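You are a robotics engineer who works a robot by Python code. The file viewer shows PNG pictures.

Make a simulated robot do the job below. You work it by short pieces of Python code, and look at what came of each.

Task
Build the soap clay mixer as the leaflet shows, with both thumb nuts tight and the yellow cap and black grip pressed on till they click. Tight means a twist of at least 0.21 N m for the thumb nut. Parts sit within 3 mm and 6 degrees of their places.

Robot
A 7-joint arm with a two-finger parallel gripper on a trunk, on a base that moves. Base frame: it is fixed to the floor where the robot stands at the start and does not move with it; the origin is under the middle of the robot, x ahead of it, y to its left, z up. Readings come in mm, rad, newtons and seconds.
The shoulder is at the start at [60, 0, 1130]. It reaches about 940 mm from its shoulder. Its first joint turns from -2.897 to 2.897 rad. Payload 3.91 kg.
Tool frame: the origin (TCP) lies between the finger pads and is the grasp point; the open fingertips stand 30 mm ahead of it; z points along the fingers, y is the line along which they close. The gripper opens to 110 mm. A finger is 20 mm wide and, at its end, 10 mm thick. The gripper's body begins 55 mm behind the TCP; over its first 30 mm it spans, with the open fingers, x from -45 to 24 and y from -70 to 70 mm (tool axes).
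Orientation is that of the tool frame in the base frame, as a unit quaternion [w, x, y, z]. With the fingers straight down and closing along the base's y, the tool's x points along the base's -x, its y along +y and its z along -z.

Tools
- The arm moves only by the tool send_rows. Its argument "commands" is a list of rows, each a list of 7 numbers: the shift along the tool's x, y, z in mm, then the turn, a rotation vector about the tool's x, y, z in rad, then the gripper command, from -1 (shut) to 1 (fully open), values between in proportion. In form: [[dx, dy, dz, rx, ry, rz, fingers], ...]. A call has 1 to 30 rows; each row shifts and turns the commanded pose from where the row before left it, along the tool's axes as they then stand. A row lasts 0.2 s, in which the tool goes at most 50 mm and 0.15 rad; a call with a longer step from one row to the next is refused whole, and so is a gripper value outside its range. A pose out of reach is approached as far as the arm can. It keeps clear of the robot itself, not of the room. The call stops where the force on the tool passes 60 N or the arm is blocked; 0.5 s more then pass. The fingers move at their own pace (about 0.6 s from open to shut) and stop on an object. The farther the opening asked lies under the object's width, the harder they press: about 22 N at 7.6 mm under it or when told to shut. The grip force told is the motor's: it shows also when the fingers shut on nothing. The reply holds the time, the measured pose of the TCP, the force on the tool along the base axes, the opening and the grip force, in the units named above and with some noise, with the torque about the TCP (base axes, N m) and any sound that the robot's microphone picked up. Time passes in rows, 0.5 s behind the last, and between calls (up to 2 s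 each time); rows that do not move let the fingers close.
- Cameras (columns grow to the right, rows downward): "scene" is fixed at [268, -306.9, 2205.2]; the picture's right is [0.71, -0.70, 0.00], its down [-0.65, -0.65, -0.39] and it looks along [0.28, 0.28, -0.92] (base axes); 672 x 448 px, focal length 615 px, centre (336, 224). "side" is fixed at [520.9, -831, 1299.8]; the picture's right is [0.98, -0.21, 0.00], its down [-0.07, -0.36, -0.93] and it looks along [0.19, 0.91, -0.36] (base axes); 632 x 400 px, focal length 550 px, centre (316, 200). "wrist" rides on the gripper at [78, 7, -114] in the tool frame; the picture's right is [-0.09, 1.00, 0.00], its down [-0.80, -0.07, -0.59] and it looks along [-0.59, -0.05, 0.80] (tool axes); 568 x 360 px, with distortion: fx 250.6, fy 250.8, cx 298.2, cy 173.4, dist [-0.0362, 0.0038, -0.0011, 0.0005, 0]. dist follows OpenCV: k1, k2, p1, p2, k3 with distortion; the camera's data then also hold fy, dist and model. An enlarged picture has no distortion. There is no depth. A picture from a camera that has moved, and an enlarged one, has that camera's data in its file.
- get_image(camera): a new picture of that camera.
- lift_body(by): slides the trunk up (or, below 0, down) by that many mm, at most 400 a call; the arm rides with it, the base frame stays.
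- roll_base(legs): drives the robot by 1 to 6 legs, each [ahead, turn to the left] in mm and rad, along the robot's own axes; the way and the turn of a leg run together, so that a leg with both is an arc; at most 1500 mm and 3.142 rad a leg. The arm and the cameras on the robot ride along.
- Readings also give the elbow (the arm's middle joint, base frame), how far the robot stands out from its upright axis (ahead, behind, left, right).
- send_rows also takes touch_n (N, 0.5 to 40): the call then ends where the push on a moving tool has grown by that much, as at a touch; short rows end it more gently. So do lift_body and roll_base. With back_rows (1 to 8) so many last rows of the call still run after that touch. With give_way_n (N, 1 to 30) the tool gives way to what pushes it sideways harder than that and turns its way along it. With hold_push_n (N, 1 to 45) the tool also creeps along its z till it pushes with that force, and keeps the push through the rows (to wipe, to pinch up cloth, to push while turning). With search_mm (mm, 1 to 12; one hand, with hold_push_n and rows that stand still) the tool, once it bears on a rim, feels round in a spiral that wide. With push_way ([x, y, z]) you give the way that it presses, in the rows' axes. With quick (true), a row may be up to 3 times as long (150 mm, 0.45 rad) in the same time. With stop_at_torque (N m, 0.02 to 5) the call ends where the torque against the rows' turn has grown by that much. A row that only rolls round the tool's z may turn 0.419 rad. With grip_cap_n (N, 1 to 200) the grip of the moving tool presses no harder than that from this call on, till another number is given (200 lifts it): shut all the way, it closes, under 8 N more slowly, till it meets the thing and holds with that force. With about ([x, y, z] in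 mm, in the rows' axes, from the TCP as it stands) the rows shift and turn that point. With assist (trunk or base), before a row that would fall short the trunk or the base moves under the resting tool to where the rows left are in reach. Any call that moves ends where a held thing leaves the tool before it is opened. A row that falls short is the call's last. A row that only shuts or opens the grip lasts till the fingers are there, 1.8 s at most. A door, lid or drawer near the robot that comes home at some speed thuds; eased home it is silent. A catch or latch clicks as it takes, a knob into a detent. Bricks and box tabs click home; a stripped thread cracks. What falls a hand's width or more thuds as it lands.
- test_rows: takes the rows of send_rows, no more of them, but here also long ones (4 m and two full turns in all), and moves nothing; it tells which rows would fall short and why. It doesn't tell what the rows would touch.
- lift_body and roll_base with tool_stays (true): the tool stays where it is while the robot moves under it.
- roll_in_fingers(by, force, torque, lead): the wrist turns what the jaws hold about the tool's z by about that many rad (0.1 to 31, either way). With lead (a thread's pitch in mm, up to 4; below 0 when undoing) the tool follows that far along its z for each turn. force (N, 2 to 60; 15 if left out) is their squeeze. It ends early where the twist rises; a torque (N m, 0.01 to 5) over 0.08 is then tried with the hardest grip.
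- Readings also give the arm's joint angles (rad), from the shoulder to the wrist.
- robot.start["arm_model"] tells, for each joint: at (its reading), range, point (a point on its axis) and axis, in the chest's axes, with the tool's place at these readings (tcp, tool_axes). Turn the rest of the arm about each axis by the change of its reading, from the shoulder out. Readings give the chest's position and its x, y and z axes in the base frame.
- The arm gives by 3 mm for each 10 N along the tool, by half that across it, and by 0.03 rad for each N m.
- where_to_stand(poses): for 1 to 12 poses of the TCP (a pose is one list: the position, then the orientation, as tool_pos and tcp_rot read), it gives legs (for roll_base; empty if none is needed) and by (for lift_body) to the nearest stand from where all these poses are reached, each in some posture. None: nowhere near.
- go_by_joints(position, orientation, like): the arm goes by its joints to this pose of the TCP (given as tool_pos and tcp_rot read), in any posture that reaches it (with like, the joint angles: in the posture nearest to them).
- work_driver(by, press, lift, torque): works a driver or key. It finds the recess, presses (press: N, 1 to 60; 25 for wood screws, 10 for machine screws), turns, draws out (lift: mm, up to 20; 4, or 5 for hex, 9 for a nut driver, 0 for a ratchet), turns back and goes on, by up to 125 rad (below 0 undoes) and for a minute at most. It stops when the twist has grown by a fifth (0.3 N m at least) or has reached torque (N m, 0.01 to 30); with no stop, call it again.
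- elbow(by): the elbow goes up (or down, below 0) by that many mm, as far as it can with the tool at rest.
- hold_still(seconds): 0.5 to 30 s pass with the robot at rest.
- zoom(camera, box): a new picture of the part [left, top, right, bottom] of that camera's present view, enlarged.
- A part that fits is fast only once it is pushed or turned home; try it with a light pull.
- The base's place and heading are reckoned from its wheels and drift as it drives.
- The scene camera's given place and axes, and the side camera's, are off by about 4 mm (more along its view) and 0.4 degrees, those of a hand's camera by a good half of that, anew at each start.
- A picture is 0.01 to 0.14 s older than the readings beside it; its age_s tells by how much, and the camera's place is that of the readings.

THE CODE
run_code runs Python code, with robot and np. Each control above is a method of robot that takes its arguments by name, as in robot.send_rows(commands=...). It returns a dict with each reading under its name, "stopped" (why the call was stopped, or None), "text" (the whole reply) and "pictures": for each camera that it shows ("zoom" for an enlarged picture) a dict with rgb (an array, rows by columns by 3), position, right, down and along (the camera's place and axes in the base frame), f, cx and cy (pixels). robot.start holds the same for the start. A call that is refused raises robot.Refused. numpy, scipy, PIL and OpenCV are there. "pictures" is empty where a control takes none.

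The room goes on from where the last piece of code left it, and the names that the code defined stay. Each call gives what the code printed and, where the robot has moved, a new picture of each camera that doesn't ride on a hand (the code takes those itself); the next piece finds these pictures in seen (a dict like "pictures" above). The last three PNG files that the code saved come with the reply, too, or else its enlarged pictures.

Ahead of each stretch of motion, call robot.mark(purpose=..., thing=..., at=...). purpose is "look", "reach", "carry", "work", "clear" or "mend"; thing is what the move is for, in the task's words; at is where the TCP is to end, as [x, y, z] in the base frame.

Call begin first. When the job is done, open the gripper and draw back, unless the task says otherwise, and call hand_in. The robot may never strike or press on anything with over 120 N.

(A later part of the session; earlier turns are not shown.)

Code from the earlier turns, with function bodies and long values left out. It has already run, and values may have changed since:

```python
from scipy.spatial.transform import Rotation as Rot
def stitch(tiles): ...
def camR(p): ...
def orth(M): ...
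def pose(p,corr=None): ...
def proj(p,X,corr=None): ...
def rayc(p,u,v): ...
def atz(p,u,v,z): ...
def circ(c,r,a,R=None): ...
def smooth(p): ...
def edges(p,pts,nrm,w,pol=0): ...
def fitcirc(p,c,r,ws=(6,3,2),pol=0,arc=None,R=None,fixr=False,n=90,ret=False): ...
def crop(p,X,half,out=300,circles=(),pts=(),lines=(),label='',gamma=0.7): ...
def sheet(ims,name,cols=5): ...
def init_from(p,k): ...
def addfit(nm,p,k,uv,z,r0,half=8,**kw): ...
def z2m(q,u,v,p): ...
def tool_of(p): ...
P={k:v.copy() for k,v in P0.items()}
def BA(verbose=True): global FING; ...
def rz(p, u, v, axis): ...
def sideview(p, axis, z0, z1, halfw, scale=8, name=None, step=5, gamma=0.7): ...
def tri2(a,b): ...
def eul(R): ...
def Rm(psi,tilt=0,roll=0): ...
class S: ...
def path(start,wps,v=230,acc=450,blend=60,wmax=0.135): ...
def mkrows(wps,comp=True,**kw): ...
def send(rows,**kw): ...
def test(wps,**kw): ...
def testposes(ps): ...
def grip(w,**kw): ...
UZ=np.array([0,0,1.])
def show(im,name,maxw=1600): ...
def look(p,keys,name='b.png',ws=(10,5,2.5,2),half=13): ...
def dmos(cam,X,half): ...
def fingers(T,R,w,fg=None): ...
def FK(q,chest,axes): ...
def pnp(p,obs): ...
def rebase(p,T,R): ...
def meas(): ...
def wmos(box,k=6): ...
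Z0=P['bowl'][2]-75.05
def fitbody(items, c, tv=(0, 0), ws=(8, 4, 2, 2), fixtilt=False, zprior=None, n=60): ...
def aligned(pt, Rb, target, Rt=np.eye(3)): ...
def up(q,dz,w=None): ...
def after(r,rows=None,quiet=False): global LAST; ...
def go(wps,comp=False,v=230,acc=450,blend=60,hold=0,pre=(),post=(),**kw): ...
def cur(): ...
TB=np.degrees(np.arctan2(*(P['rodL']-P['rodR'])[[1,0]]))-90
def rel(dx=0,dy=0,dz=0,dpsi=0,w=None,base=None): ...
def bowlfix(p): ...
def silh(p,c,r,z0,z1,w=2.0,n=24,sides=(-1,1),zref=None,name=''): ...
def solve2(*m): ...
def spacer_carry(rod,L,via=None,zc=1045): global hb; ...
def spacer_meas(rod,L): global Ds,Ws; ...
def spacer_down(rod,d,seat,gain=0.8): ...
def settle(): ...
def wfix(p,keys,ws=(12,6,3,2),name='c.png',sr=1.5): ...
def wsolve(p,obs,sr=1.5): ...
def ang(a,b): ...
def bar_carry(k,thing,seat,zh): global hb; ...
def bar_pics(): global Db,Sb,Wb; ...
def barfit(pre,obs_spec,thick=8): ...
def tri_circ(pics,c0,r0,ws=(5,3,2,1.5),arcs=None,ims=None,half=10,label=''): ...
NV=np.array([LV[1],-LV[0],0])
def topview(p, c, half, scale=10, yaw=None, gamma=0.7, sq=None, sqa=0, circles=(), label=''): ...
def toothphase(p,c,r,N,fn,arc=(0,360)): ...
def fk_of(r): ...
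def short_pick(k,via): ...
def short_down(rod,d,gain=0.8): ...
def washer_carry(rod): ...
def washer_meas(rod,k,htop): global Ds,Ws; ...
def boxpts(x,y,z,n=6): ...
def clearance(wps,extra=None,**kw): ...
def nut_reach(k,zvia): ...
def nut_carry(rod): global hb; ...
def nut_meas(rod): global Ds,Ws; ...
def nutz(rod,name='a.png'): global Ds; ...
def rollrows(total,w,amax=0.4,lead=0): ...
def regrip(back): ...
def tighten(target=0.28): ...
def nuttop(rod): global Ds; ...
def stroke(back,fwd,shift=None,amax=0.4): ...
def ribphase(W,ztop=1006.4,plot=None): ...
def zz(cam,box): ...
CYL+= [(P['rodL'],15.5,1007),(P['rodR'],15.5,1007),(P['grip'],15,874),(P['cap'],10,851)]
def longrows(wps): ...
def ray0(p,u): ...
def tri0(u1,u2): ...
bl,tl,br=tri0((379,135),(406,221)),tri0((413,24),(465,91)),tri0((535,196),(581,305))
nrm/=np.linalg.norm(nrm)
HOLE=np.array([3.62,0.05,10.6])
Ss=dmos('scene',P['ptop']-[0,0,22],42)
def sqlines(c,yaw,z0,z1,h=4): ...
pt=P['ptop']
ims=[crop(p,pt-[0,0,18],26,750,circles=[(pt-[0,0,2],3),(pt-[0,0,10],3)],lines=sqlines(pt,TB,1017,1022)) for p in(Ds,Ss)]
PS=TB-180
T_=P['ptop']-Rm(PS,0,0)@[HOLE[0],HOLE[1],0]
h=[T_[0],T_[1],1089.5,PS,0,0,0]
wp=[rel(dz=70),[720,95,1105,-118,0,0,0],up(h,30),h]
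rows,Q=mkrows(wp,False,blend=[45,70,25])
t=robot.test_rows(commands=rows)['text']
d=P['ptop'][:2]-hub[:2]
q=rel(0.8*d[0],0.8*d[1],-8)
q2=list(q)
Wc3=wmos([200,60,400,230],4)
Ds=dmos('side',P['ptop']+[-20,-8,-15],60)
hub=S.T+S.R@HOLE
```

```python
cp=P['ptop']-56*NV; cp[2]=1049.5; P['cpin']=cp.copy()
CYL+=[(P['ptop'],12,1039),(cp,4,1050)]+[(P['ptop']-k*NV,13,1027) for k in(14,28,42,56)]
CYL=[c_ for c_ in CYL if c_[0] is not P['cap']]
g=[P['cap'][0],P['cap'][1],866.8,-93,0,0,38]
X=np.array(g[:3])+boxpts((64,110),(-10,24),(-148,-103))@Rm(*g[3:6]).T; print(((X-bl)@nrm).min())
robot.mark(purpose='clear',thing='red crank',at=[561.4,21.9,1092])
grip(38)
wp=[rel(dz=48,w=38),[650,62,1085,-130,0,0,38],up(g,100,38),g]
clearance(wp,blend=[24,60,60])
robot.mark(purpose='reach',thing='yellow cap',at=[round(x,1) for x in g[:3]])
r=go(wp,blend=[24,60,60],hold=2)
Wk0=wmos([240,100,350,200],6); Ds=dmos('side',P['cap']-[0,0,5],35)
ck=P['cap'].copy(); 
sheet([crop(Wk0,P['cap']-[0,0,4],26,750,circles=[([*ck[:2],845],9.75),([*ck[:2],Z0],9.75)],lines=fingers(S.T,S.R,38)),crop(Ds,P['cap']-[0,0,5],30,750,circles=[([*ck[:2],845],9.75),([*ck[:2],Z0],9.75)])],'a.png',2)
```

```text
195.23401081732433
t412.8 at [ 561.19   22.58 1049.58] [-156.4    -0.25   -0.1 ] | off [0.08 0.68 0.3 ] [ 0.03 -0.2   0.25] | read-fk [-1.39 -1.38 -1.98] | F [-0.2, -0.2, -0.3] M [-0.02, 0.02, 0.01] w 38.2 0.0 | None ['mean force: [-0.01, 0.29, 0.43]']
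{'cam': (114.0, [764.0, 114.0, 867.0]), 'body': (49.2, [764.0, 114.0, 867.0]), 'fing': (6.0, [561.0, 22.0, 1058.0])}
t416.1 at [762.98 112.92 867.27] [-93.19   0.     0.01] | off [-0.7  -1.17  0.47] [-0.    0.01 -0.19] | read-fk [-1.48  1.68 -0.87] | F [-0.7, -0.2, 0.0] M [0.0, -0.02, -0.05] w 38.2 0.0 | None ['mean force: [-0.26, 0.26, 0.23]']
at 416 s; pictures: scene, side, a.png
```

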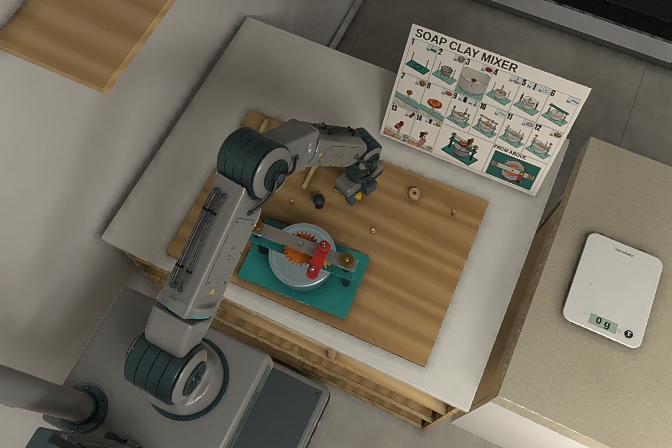

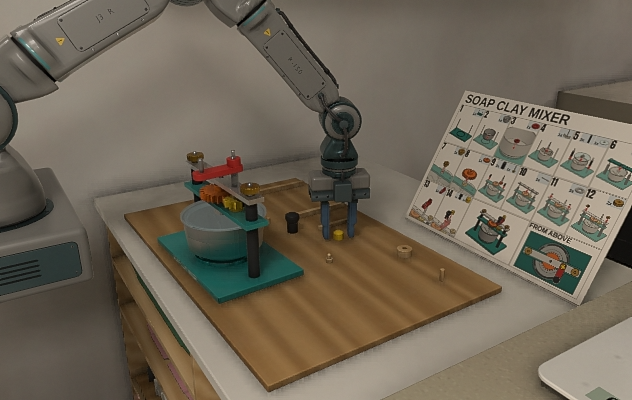

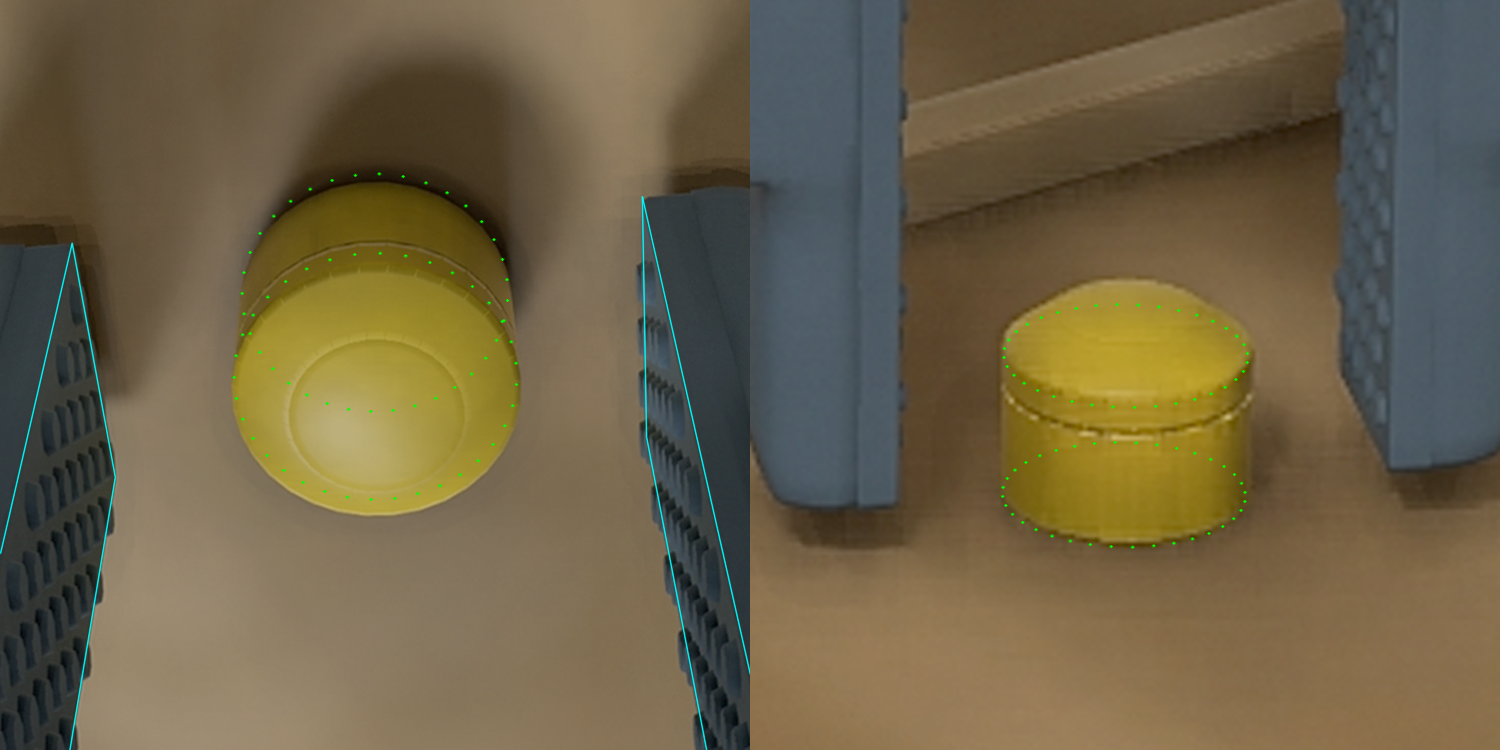

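```python
r=send([[0,0,0,0,0,0,-1]]*2)
Wk1=wmos([240,100,350,200],6)
def wangle(p,c):
    o,R=pose(p); return np.degrees(np.arctan2(o[1]-c[1],o[0]-c[0]))
a0=wangle(Wk1,P['cap'])
cb,rb,eb=fitcirc(Wk1,[S.T[0],S.T[1],Z0],9.9,ws=(16,8,4,3),arc=(a0-60,a0+60),fixr=True)
ct,rt,et=fitcirc(Wk1,[cb[0],cb[1],845.5],10,ws=(10,6,3),arc=(a0+110,a0+250),fixr=True)
print(cb,eb,ct,et); CAPB=S.R.T@(cb-S.T); print(CAPB,S.R.T@(ct-S.T))
show(crop(Wk1,P['cap']-[0,0,4],20,750,circles=[(cb,rb),(ct,rt)]),'b.png')
if 18<r['grip_width']<21 and np.linalg.norm(CAPB[:2])<2.5 and eb<0.8:
    CAPB[1]=0; T_=P['ptop']-Rm(-93,0,0)@[CAPB[0],CAPB[1],0]
    h=[T_[0],T_[1],1055.5+CAPB[2],-93,0,0,0]
    wp=[rel(dz=60),[670,72,1100,-93,0,0,0],up(h,28),h]
    clearance(wp,extra=boxpts((-10,10),(-10,10),(17,35),5),blend=[40,70,22])
    robot.mark(purpose='carry',thing='yellow cap',at=[round(T_[0],1),round(T_[1],1),1076])
    r=go(wp,blend=[40,70,22],hold=2)
    Wk2=wmos([230,80,370,200],5); Ds=dmos('side',P['ptop']+[0,0,2],35)
    cb=S.T+S.R@CAPB; print(cb-P['ptop'])
    sheet([crop(Wk2,P['ptop']-[0,0,2],26,750,circles=[(cb,9.9),([*P['ptop'][:2],1038.8],11.2)]),crop(Ds,P['ptop']+[0,0,2],26,750,circles=[(cb,9.9),([*P['ptop'][:2],1038.8],11.2),(P['ptop']-[0,0,2],3)])],'a.png',2)
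    silh(Ds,cb,10,cb[2]+1.5,cb[2]+4,name='cap'); silh(Ds,P['ptop'],3,1043,1049,name='pin')
```

```text
t416.9 at [762.98 112.89 867.27] [-93.19   0.     0.01] | off [-0.53 -0.91  0.35] [-0.    0.01 -0.15] | read-fk [-1.48  1.81 -0.97] | F [0.2, -0.6, -0.2] M [0.03, 0.01, -0.04] w 19.2 22.5 | None ['mean force: [-0.02, -0.23, 0.22]']
[763.03 112.92 832.74] 0.22547660054543225 [762.92 112.6  845.5 ] 0.2224870612201787
[ 0.03  0.06 34.53] [-0.29 -0.04 21.77]
{'cam': (115.9, [763.0, 114.0, 869.0]), 'body': (51.6, [763.0, 114.0, 869.0]), 'fing': (8.0, [564.0, 23.0, 1090.0]), 'held': (3.0, [564.0, 23.0, 1090.0])}
t419.6 at [ 564.66   23.43 1090.11] [-93.08  -0.04  -0.08] | off [0.54 0.12 0.09] [ 0.03 -0.08 -0.08] | read-fk [-1.16 -0.73 -0.21] | F [0.9, 0.7, 0.0] M [0.0, 0.0, -0.04] w 19.2 21.9 | None ['mean force: [0.06, -0.34, -0.3]']
[0.59 0.14 3.75]
cap side off -0.44 slope/100 -2.38 r 9.82 inl 0.86 dir [ 1.   -0.05]
pin side off -0.01 slope/100 -0.27 r 2.93 inl 1.00 dir [ 1.   -0.05]
at 420 s; pictures: scene, side, b.png, a.png
```

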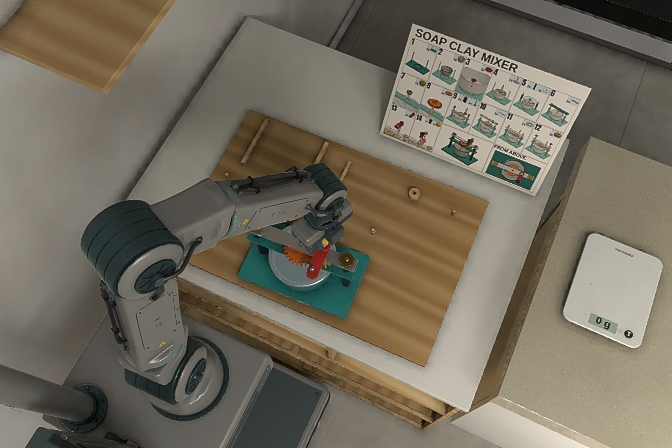

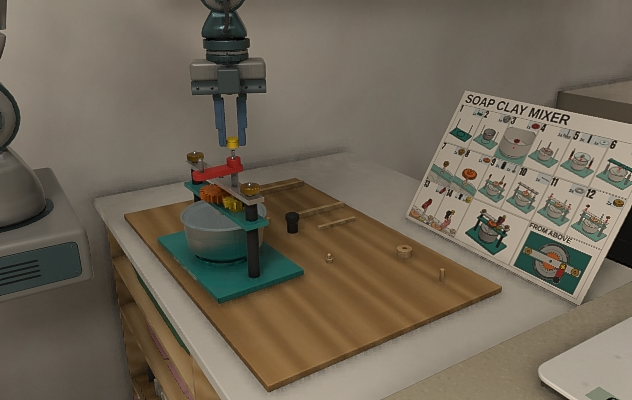

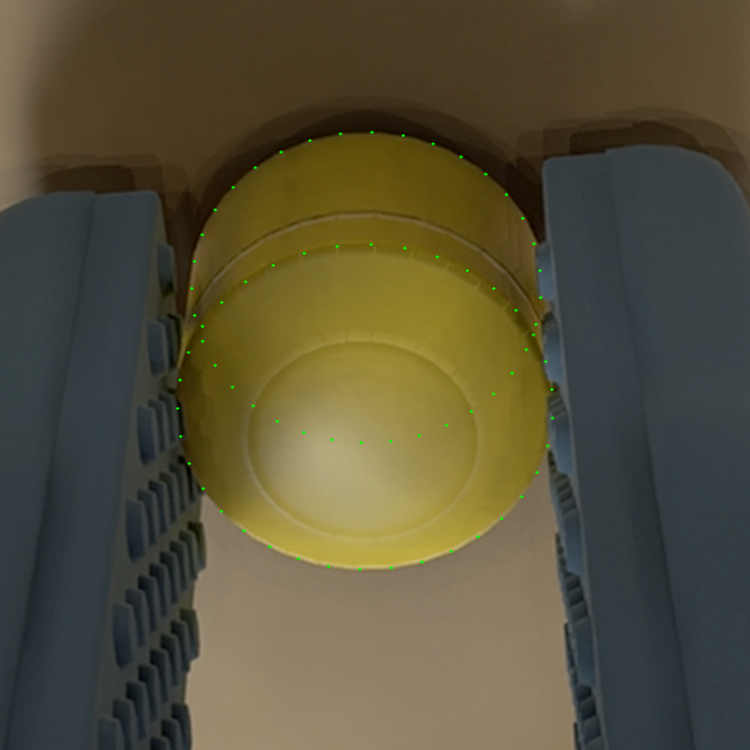

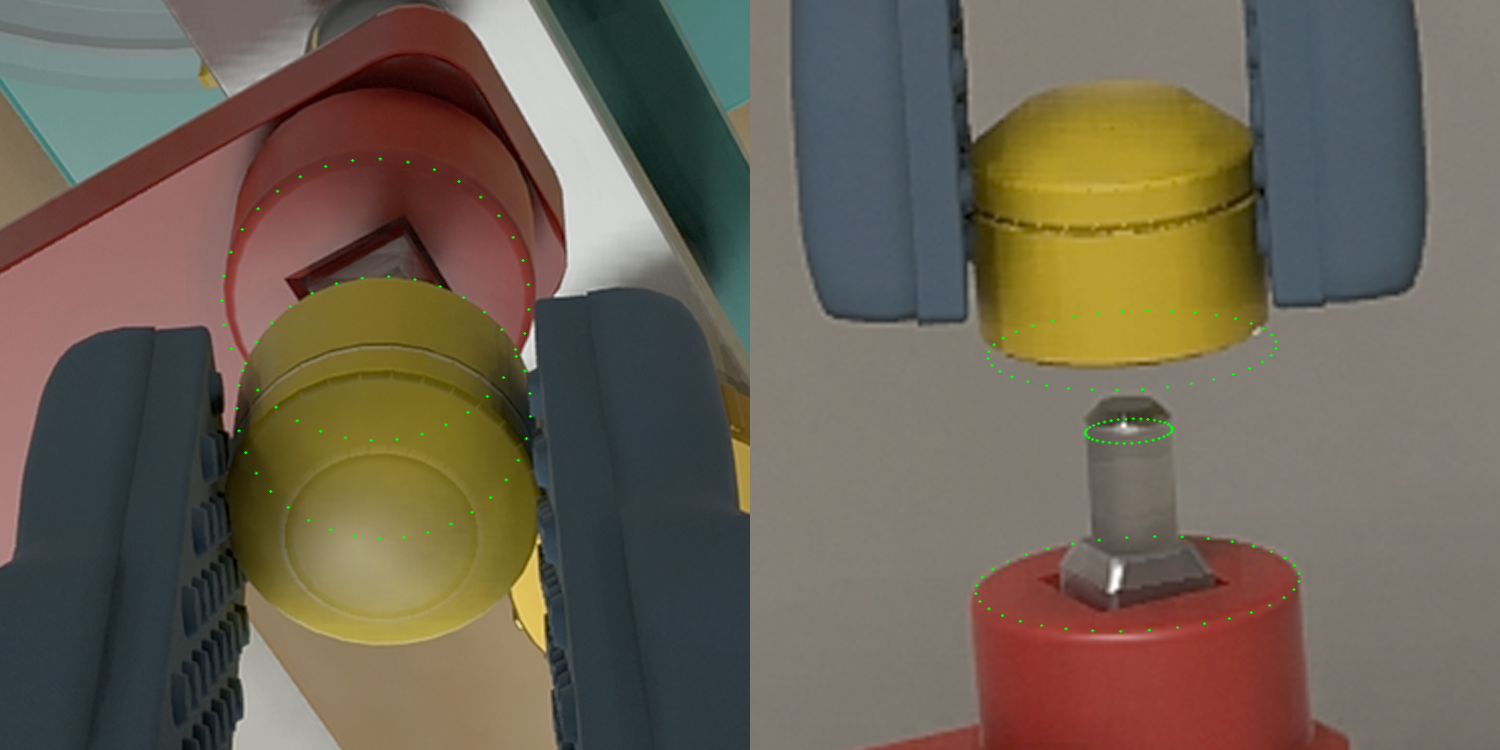

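```python
a_s=wangle(Ds,cb)
# height of the cap's lower rim from the side camera
best=[]
for dz in np.arange(0,2.6,0.25):
    c1,r1,e1=fitcirc(Ds,cb+[-0.44,0,dz],9.85,ws=(6,3),arc=(a_s-65,a_s+65),fixr=True); best.append((dz,*(c1-cb)[:2],e1))
print(np.round(best,2))
hc,hr,he=fitcirc(Ds,[*P['ptop'][:2],1038.8],11.1,ws=(5,3),arc=[(a_s+110,a_s+150),(a_s+210,a_s+250)],fixr=True); print('hub side',hc,he)
aw=wangle(Wk2,cb)
for dz in(0,1.0,1.5):
    h1,r1,e1=fitcirc(Wk2,[*P['ptop'][:2],1038.8-dz],11.1,ws=(12,8,4),arc=(aw-115,aw+115)); 
    h2,r2,e2=fitcirc(Wk2,[*P['ptop'][:2],1026.9-dz],11.1,ws=(12,8,4),arc=(aw-50,aw+50),fixr=True)
    print(dz,'hub top - cap',(h1-cb)[:2],r1,e1,'hub foot',(h2-cb)[:2],e2)
c3,r3,e3=fitcirc(Wk2,cb,9.9,ws=(8,4,3),arc=(aw-60,aw+60),fixr=True); print('cap in wrist',c3-cb,e3)
sheet([crop(Wk2,[*P['ptop'][:2],1040],18,750,circles=[(h1,r1),(h2,r2),(c3,r3)]),crop(Ds,P['ptop']+[0,0,2],26,750,lines=fingers(S.T,S.R,19.2))],'a.png',2)
```

```text
[[ 0.    3.63 -3.05  0.43]
 [ 0.25  3.46 -3.8   0.52]
 [ 0.5  -0.41  4.72  0.2 ]
 [ 0.75 -0.49  3.86  0.23]
 [ 1.   -0.52  2.98  0.21]
 [ 1.25 -0.57  2.11  0.21]
 [ 1.5  -0.62  1.26  0.21]
 [ 1.75 -0.65  0.38  0.22]
 [ 2.   -0.71 -0.52  0.23]
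 [ 2.25 -0.77 -1.42  0.24]
 [ 2.5  -0.83 -2.28  0.24]]
hub side [ 564.37   23.06 1038.8 ] 0.020095319829054693
0 hub top - cap [-0.21  0.4 ] 11.32777196257381 0.17689159966886517 hub foot [-0.   0.5] 0.2923472577202997
1.0 hub top - cap [-0.28 -0.08] 11.399148995710856 0.16783653898412568 hub foot [-0.07  0.12] 0.29281993935688627
1.5 hub top - cap [-0.31 -0.33] 11.432965431845385 0.16874609934088214 hub foot [-0.11 -0.07] 0.30970838068371953
cap in wrist [ 0.05 -0.05  0.  ] 0.24296935632580924
at 420 s; pictures: a.png
```

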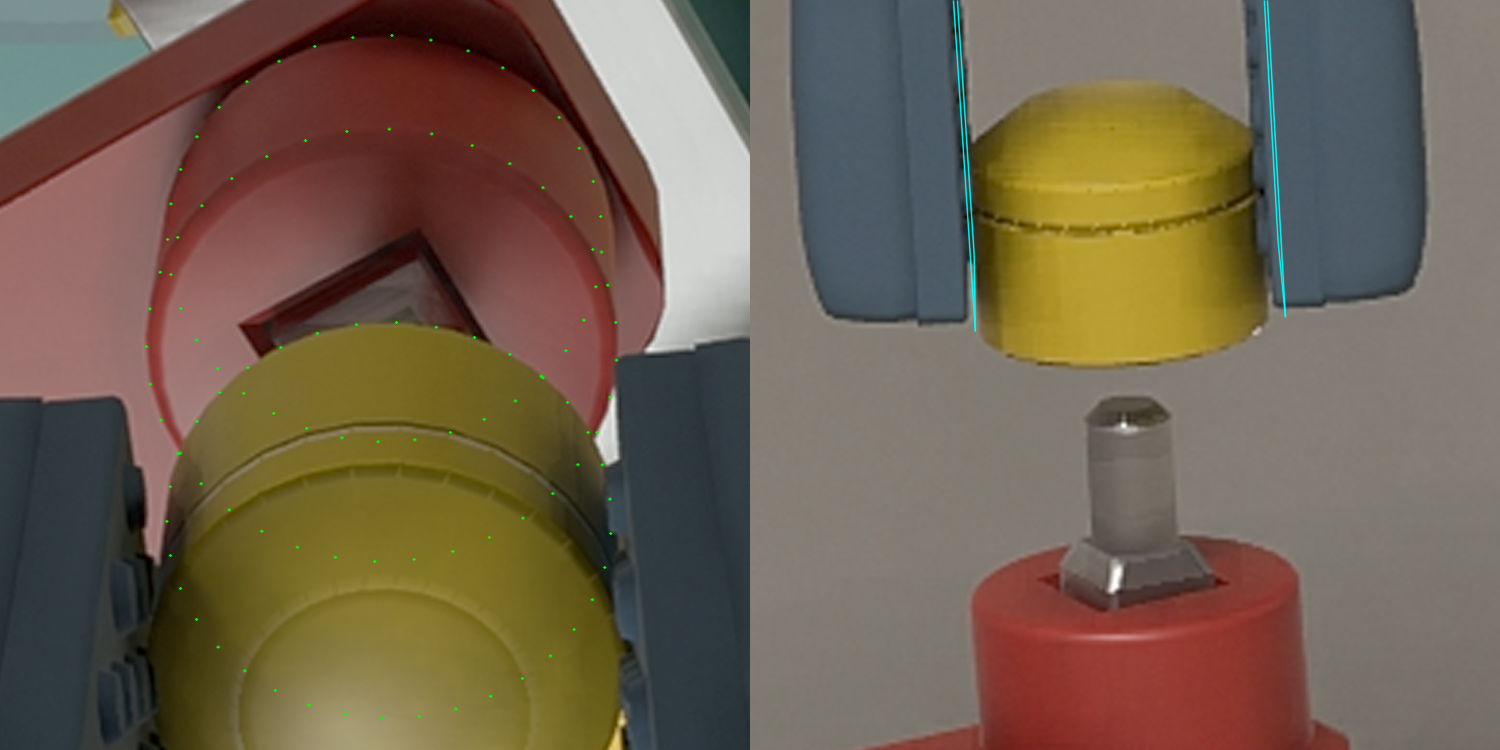

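```python
q=rel(-0.1,-0.35,-4); q2=list(q); q2[2]=1069
robot.mark(purpose='work',thing='yellow cap',at=[round(q[0],1),round(q[1],1),1073])
r=go([q,q2],v=12,acc=200,blend=1,touch_n=13)
print(r['text'])
Ds=dmos('side',P['ptop']+[0,0,-3],35); 
sideview(Ds,P['ptop'],1025,1075,30,16,'a.png',step=2)
pass
```

```text
t422.3 at [ 564.37   22.96 1074.88] [-93.04  -0.01  -0.04] | off [ 0.21 -0.02  0.  ] [ 0.   -0.02 -0.03] | read-fk [-0.07 -1.06 -0.48] | F [0.0, 0.6, 0.6] M [0.0, -0.03, 0.0] w 19.2 21.6 | stopped in row 10: the force on the tool changed by as much as was asked; the commanded pose now lies on the row's line, as far along as the tool got ['heard: snap']
t: 422.3
tool_pos: [564.3, 21.9, 1074.4]
tcp_rot: [0.001, 0.726, 0.688, 0.0]
ft_force: [0.0, 0.6, 0.6]
moment: [0.0, -0.03, 0.0]
grip_width: 19.2
grip_force: 21.6
joint angles: [-0.033, 0.164, -0.443, 2.203, 0.099, 0.792, 1.497]
elbow: [289.8, 50.4, 1498.0]
joints allow a turn about the tool's z of: [1.571, -4.538]
trunk travel left (down, up): [-574.0, 36.0]
robot x, y, heading: [139.5, 14.1, 0.346]
stands out: [464.0, 256.0, 258.0, 258.0]
chest position: [138.7, 12.8, 1128.5]
chest axes: [[0.9402, 0.3405, 0.0], [-0.3405, 0.9402, -0.0001], [0.0, 0.0001, 1.0]]
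heard: snap
stopped in row 10: the force on the tool changed by as much as was asked; the commanded pose now lies on the row's line, as far along as the tool got
at 422 s; pictures: scene, side, a.png
```

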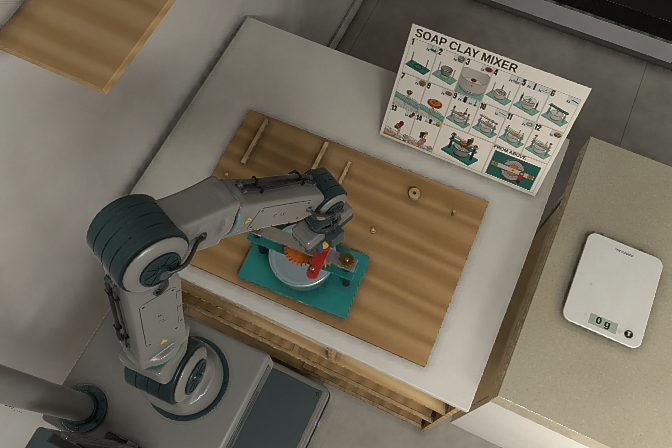

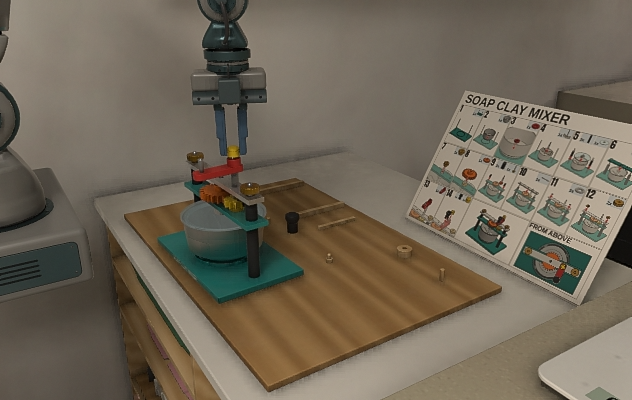

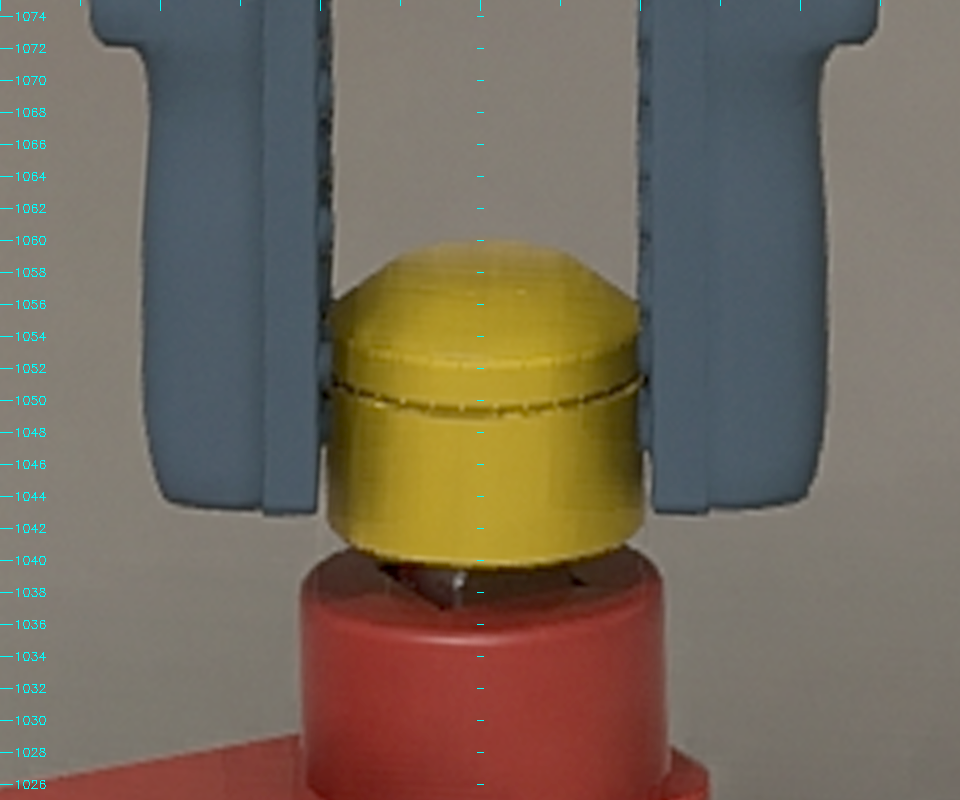

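```python
z_seat=S.T[2]
robot.mark(purpose='work',thing='yellow cap',at=[564.2,23,round(z_seat+3,1)])
r=send([[0,0,-1.0,0,0,0,-1]]*3,touch_n=4)
Ds2=dmos('side',P['ptop']+[0,0,-10],45)
sheet([sideview(D_,P['ptop'],1012,1068,22,15,step=2) for D_ in(Ds,Ds2)],'a.png',2)
```

```text
t423.2 at [ 564.1    23.13 1077.93] [-93.13   0.01  -0.11] | off [-0.11  0.15  0.05] [-0.02 -0.09 -0.11] | read-fk [-1.1  -0.43 -0.73] | F [0.4, -0.7, -1.6] M [-0.05, -0.03, 0.0] w 19.2 21.5 | None []
at 423 s; pictures: scene, side, a.png
```

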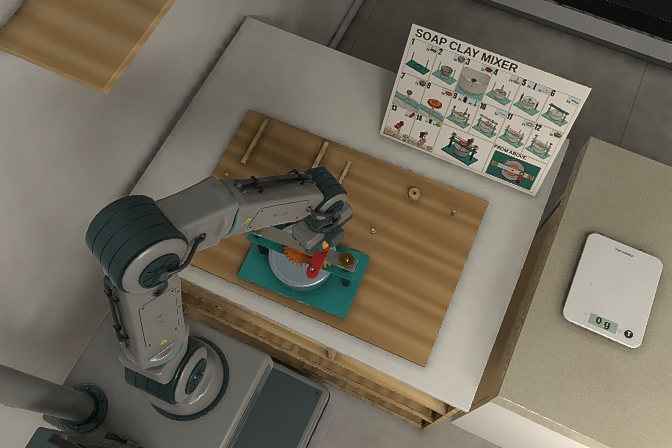

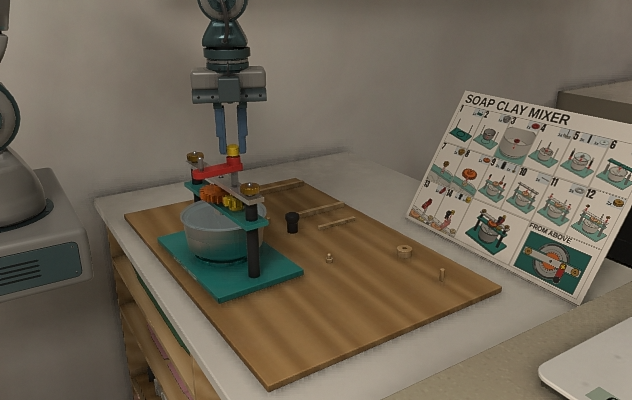

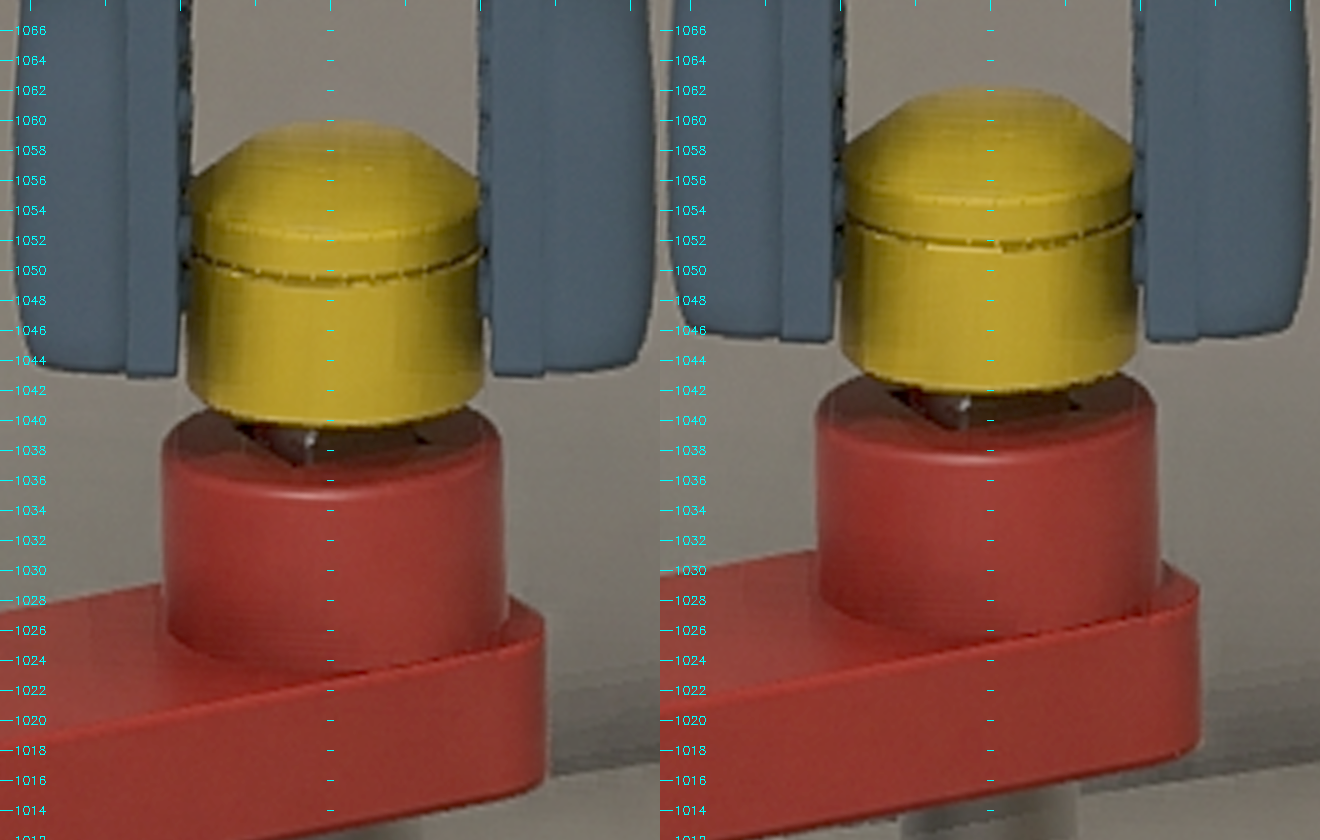

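```python
robot.mark(purpose='clear',thing='yellow cap',at=[564.2,23,1115])
r=send([[0,0,1.5,0,0,0,-1],[0,0,1.3,0,0,0,-1],[0,0,0,0,0,0,-1],[0,0,0,0,0,0,44/55-1]])
CYL=[c_ for c_ in CYL if c_[0] is not P['grip']]+[(P['ptop'],10,1059)]
g=[P['grip'][0],P['grip'][1],883,-93,0,0,46]
wp=[rel(dz=42,w=46),[640,108,1105,-93,0,0,46],up(g,110,46),g]
o=clearance(wp,blend=[20,50,60])
if not r['stopped'] and o['body'][0]>12 and o['fing'][0]>5:
    robot.mark(purpose='reach',thing='black grip',at=[round(x,1) for x in g[:3]])
    r=go(wp,blend=[20,50,60],hold=2)
    Wg0=wmos([230,90,370,215],5); Ds=dmos('side',P['grip']-[0,0,15],40); gk=P['grip']
    cs=[([*gk[:2],Z0],11),([*gk[:2],860],14.5),([*gk[:2],870],14.5)]
    sheet([crop(Wg0,gk-[0,0,10],32,750,circles=cs,lines=fingers(S.T,S.R,46),gamma=0.5),crop(Ds,gk-[0,0,15],36,750,circles=cs,gamma=0.5)],'a.png',2)
```

```text
t424.3 at [ 564.47   22.84 1074.97] [-93.16  -0.01  -0.09] | off [ 0.29 -0.17 -0.13] [ 0.01 -0.06 -0.12] | read-fk [-0.77 -0.14 -0.27] | F [-0.8, -1.0, -0.2] M [-0.01, -0.02, 0.0] w 44.0 0.2 | None ['mean force: [0.12, 0.05, -0.28]']
{'cam': (132.6, [564.0, 23.0, 1077.0]), 'body': (14.8, [681.0, 166.0, 883.0]), 'fing': (11.8, [565.0, 24.0, 1090.0])}
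t427.0 at [680.2  165.25 882.55] [-93.16   0.    -0.05] | off [-1.07 -0.53 -0.45] [-0.01 -0.05 -0.16] | read-fk [-1.6   0.45 -0.25] | F [0.8, 0.3, -0.3] M [-0.01, -0.02, 0.0] w 45.1 0.2 | None ['mean force: [-0.29, 0.12, -0.04]']
at 427 s; pictures: scene, side, a.png
```

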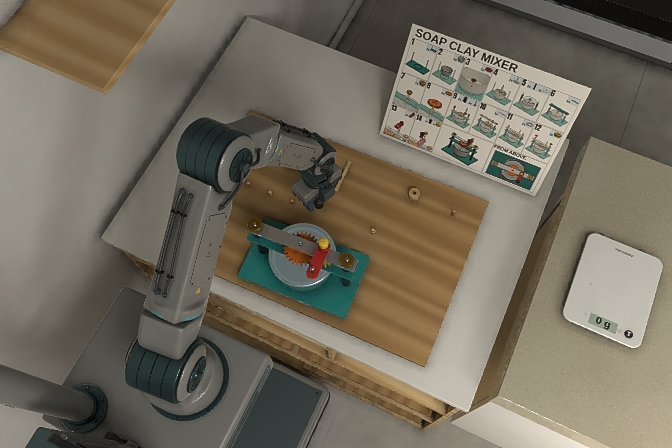

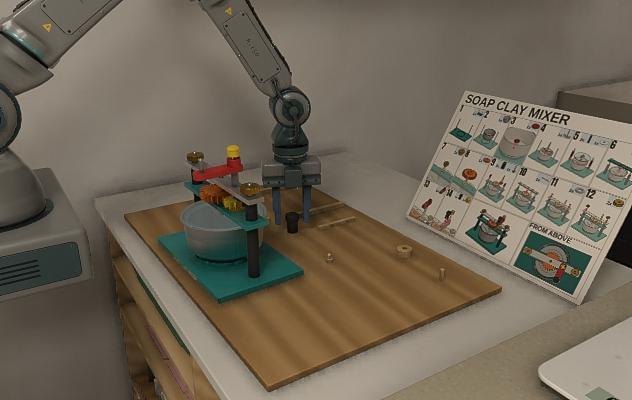

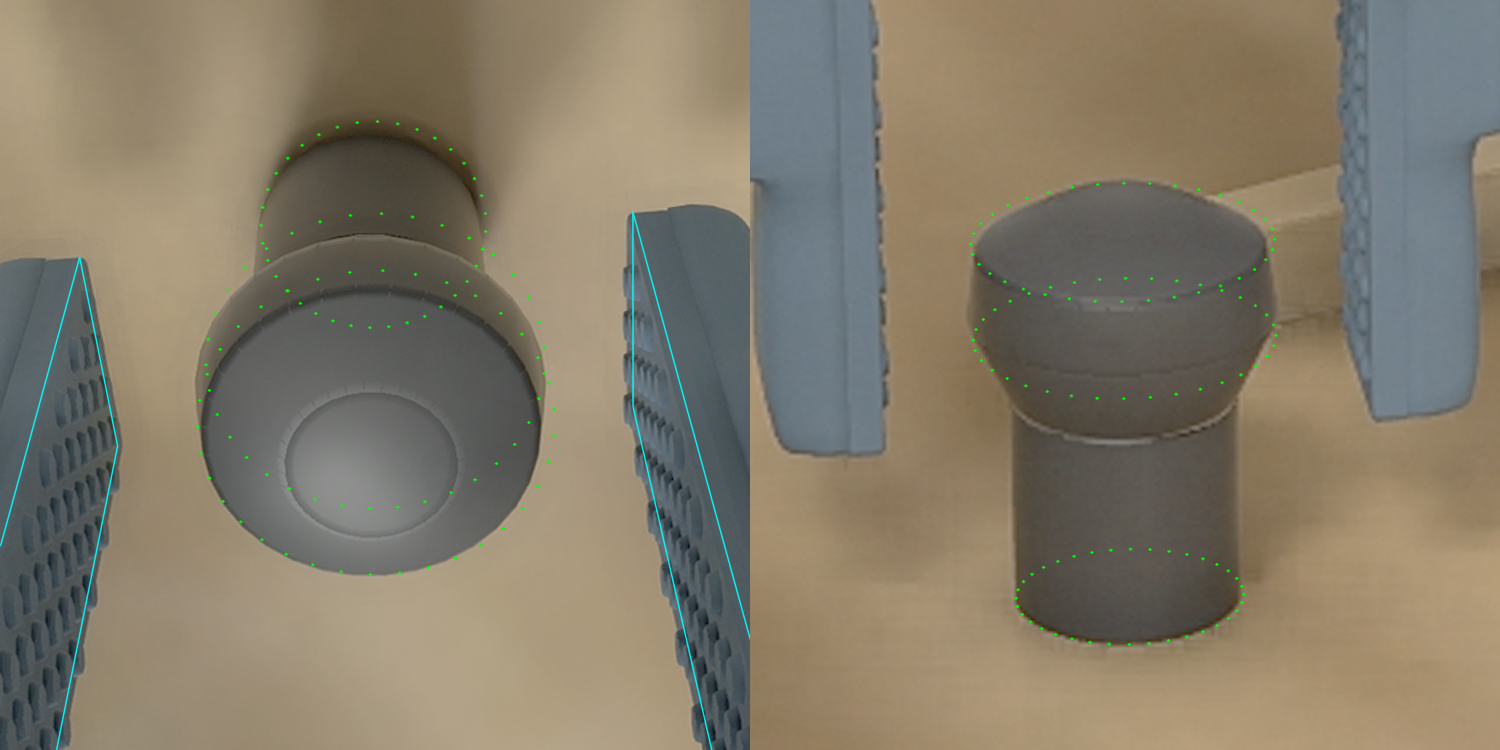

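```python
r=send([[0,0,0,0,0,0,-1]]*2)
Wg1=wmos([230,90,370,215],5); Dg1=dmos('side',P['grip']-[0,0,15],40)
Ds=dmos('side',P['cpin']+[20,8,-10],55); Ss=dmos('scene',P['cpin']+[20,8,-10],55)
cp=P['cpin']
print(silh(Ds,cp,4,1030,1046)); print(silh(Ss,cp,4,1031,1046))
cs=[([*cp[:2],1026.9],4),([*cp[:2],1048.3],4),([*P['ptop'][:2],1042.2],10)]
sheet([crop(p,cp+[20,8,-10],48,750,circles=cs) for p in(Ds,Ss)],'a.png',2)
aw=wangle(Wg1,P['grip'])
gb,rb,eb=fitcirc(Wg1,[S.T[0],S.T[1],Z0],11,ws=(16,8,4,3),arc=(aw-60,aw+60),fixr=True)
gm,rm,em=fitcirc(Wg1,[gb[0],gb[1],862],15,ws=(10,6,3),arc=(aw-60,aw+60),fixr=True)
print(gb,eb,gm,em,S.R.T@(gb-S.T),S.R.T@(gm-S.T)); silh(Dg1,gb,11,836,850)
sheet([crop(Wg1,gk-[0,0,10],28,750,circles=[(gb,11),(gm,15)],gamma=0.5),crop(Dg1,gk-[0,0,15],30,750,circles=[(gb,11),(gm,15)],lines=fingers(S.T,S.R,r['grip_width']),gamma=0.5)],'b.png',2)
```

```text
t427.8 at [680.42 166.27 882.49] [-93.15  -0.    -0.16] | off [-0.58  0.63 -0.4 ] [-0.   -0.15 -0.12] | read-fk [-1.52 -0.37 -0.29] | F [0.1, 0.3, 0.8] M [-0.03, -0.02, 0.0] w 28.2 21.3 | None ['mean force: [-0.39, -0.03, 0.18]']
 side off -0.30 slope/100 -2.94 r 4.00 inl 0.70 dir [1.   0.01]
(np.float64(-0.30466962738514725), np.float64(-2.939233142410634), array([1.  , 0.01]))
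 scene off -0.94 slope/100 -2.26 r 4.04 inl 0.84 dir [ 0.79 -0.61]
(np.float64(-0.9369703600252994), np.float64(-2.2605592735890254), array([ 0.79, -0.61]))
[680.34 165.88 832.74] 1.027299255037483 [680.42 165.29 862.  ] 0.2847487599606012 [-0.4  -0.2  49.75] [-0.98 -0.   20.49]
 side off 0.48 slope/100 1.16 r 10.70 inl 1.00 dir [ 0.99 -0.16]
at 428 s; pictures: scene, side, a.png, b.png
```

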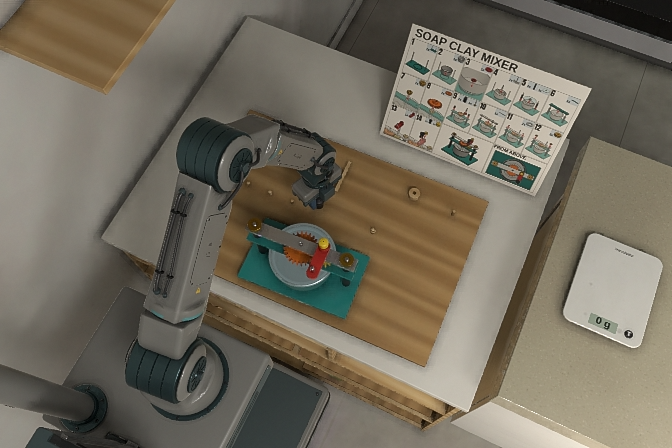

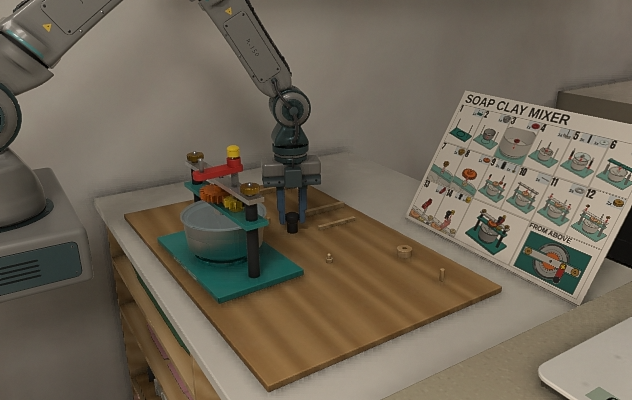

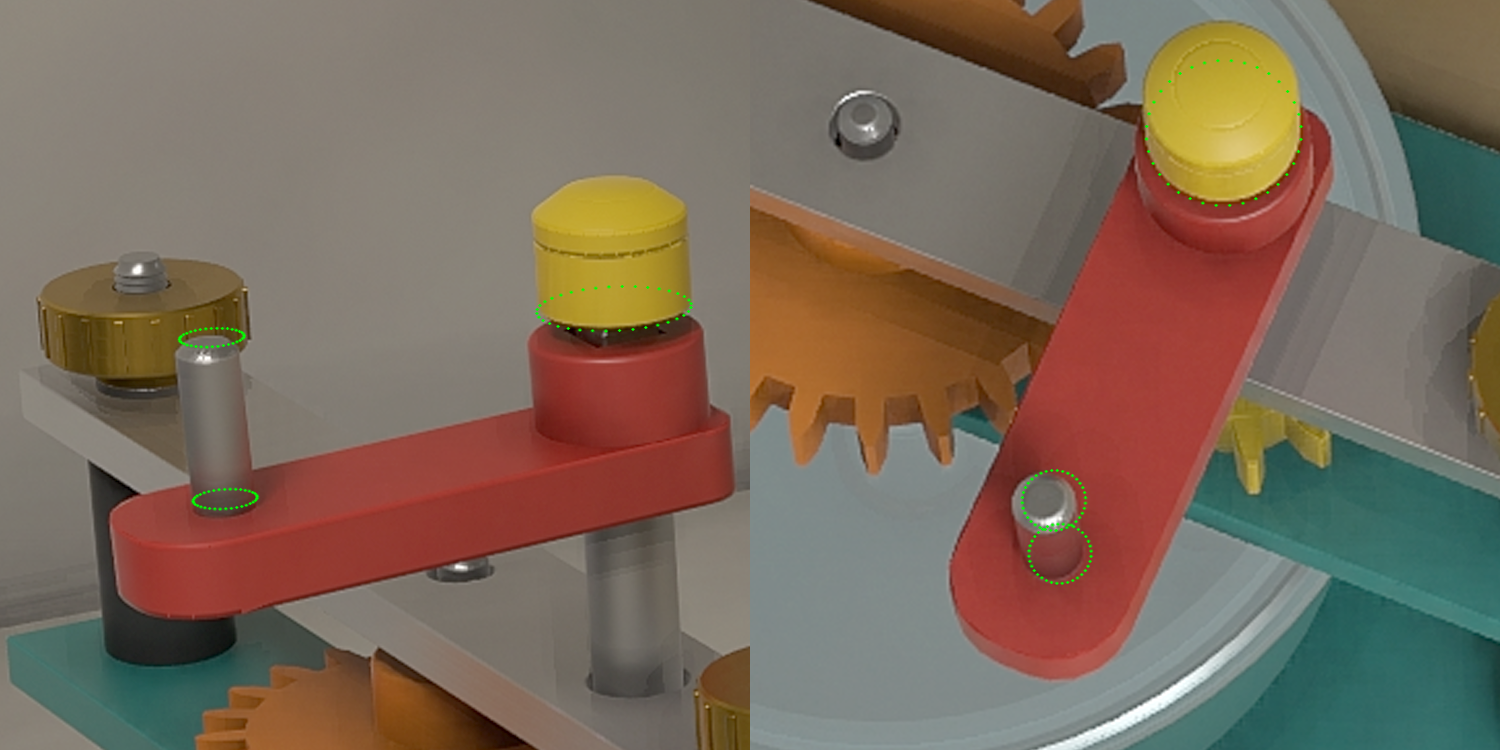

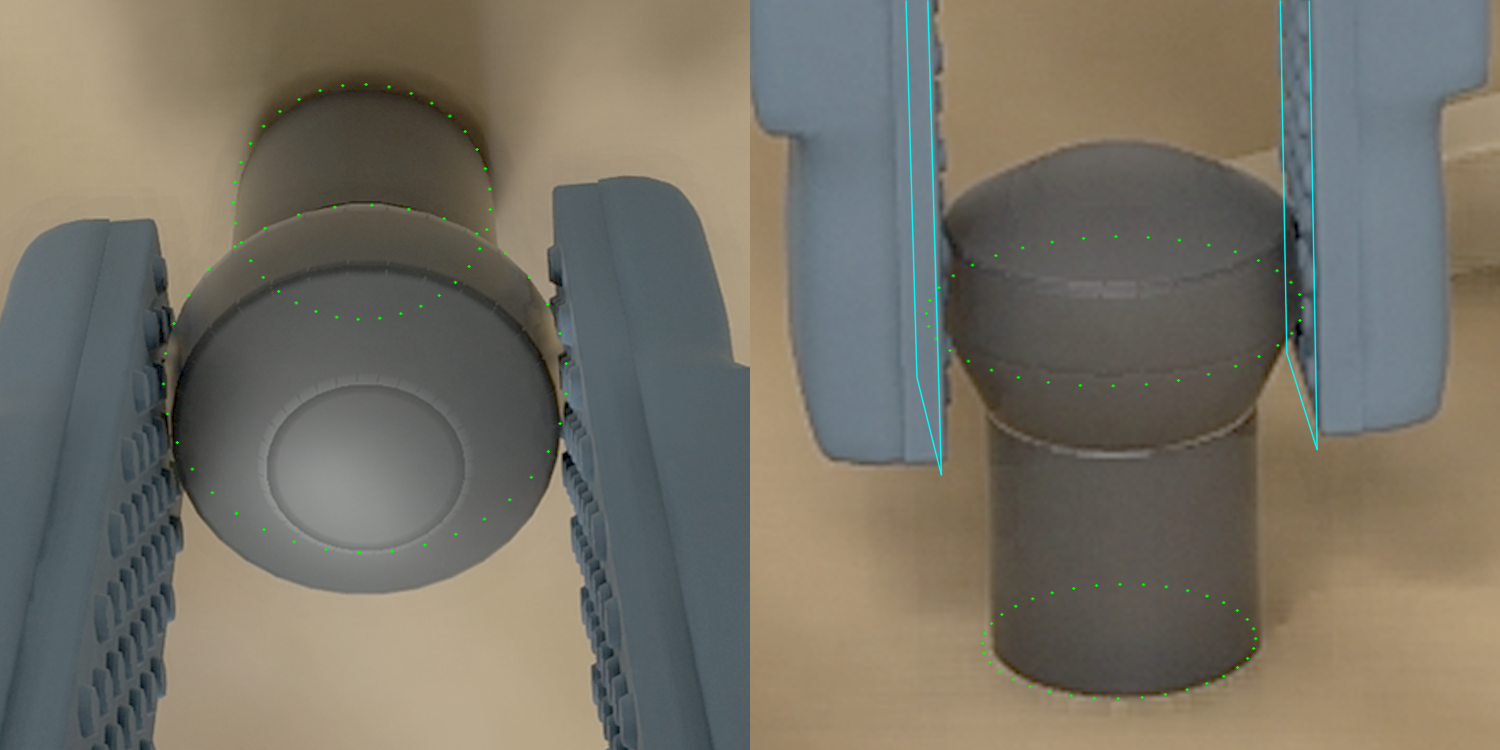

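```python
ax=UZ-0.028*NV; ax/=np.linalg.norm(ax)
Rt=Rot.from_rotvec(np.cross(UZ,ax)).as_matrix()@Rm(-93,0,0); E=list(eul(Rt)); print(E)
GB=np.array([-0.9,0,50.5]); pin=np.array([511.9,2.2,1048.0])
T_=pin+4.5*ax-Rt@GB; h=[*T_,*E,0]
wp=[rel(dz=170),[640,128,1140,-93,0,0,0],[*(T_+26*ax),*E,0],h]
o=clearance(wp,extra=boxpts((-11,11),(-11,11),(10,50.5),5),blend=[50,60,20])
robot.mark(purpose='carry',thing='black grip',at=[round(x,1) for x in T_-26*ax])
r=go(wp,blend=[50,60,20],hold=2)
Wg2=wmos([230,70,370,215],5); Ds=dmos('side',pin+[0,0,2],40)
gb=S.T+S.R@GB; print(gb-pin)
sheet([crop(Wg2,pin-[0,0,5],28,750,circles=[(gb,10.8),(pin-22*ax,4)],gamma=0.5),crop(Ds,pin+[0,0,2],30,750,circles=[(gb,10.8),(pin-1*ax,4),(pin-22*ax,4)],lines=fingers(S.T,S.R,28.2),gamma=0.6)],'a.png',2)
silh(Ds,gb,10.7,gb[2]+2,gb[2]+17,name='grip',zref=gb[2]); silh(Ds,pin,4,1030,1045,name='pin',zref=1048)
```

```text
[np.float64(-92.99110440291854), np.float64(-0.7084815410241375), np.float64(-1.438701973700064)]
{'cam': (144.2, [681.0, 166.0, 885.0]), 'body': (16.3, [681.0, 166.0, 885.0]), 'fing': (22.9, [511.0, 2.0, 1103.0]), 'held': (2.4, [511.0, 2.0, 1103.0])}
t430.9 at [ 510.62    2.2  1103.05] [-92.85  -0.47  -1.39] | off [ 0.09 -0.29  0.06] [-0.24  0.06  0.14] | read-fk [-1.72  0.2  -0.95] | F [-0.7, -0.3, 0.0] M [0.0, -0.02, 0.04] w 28.2 22.0 | None ['mean force: [-0.07, 0.08, -0.56]']
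[-0.08 -0.55  4.56]
grip side off -0.63 slope/100 -2.59 r 10.87 inl 1.00 dir [1.   0.01]
pin side off -0.08 slope/100 -2.45 r 4.04 inl 0.84 dir [1.   0.01]
at 431 s; pictures: scene, side, a.png
```

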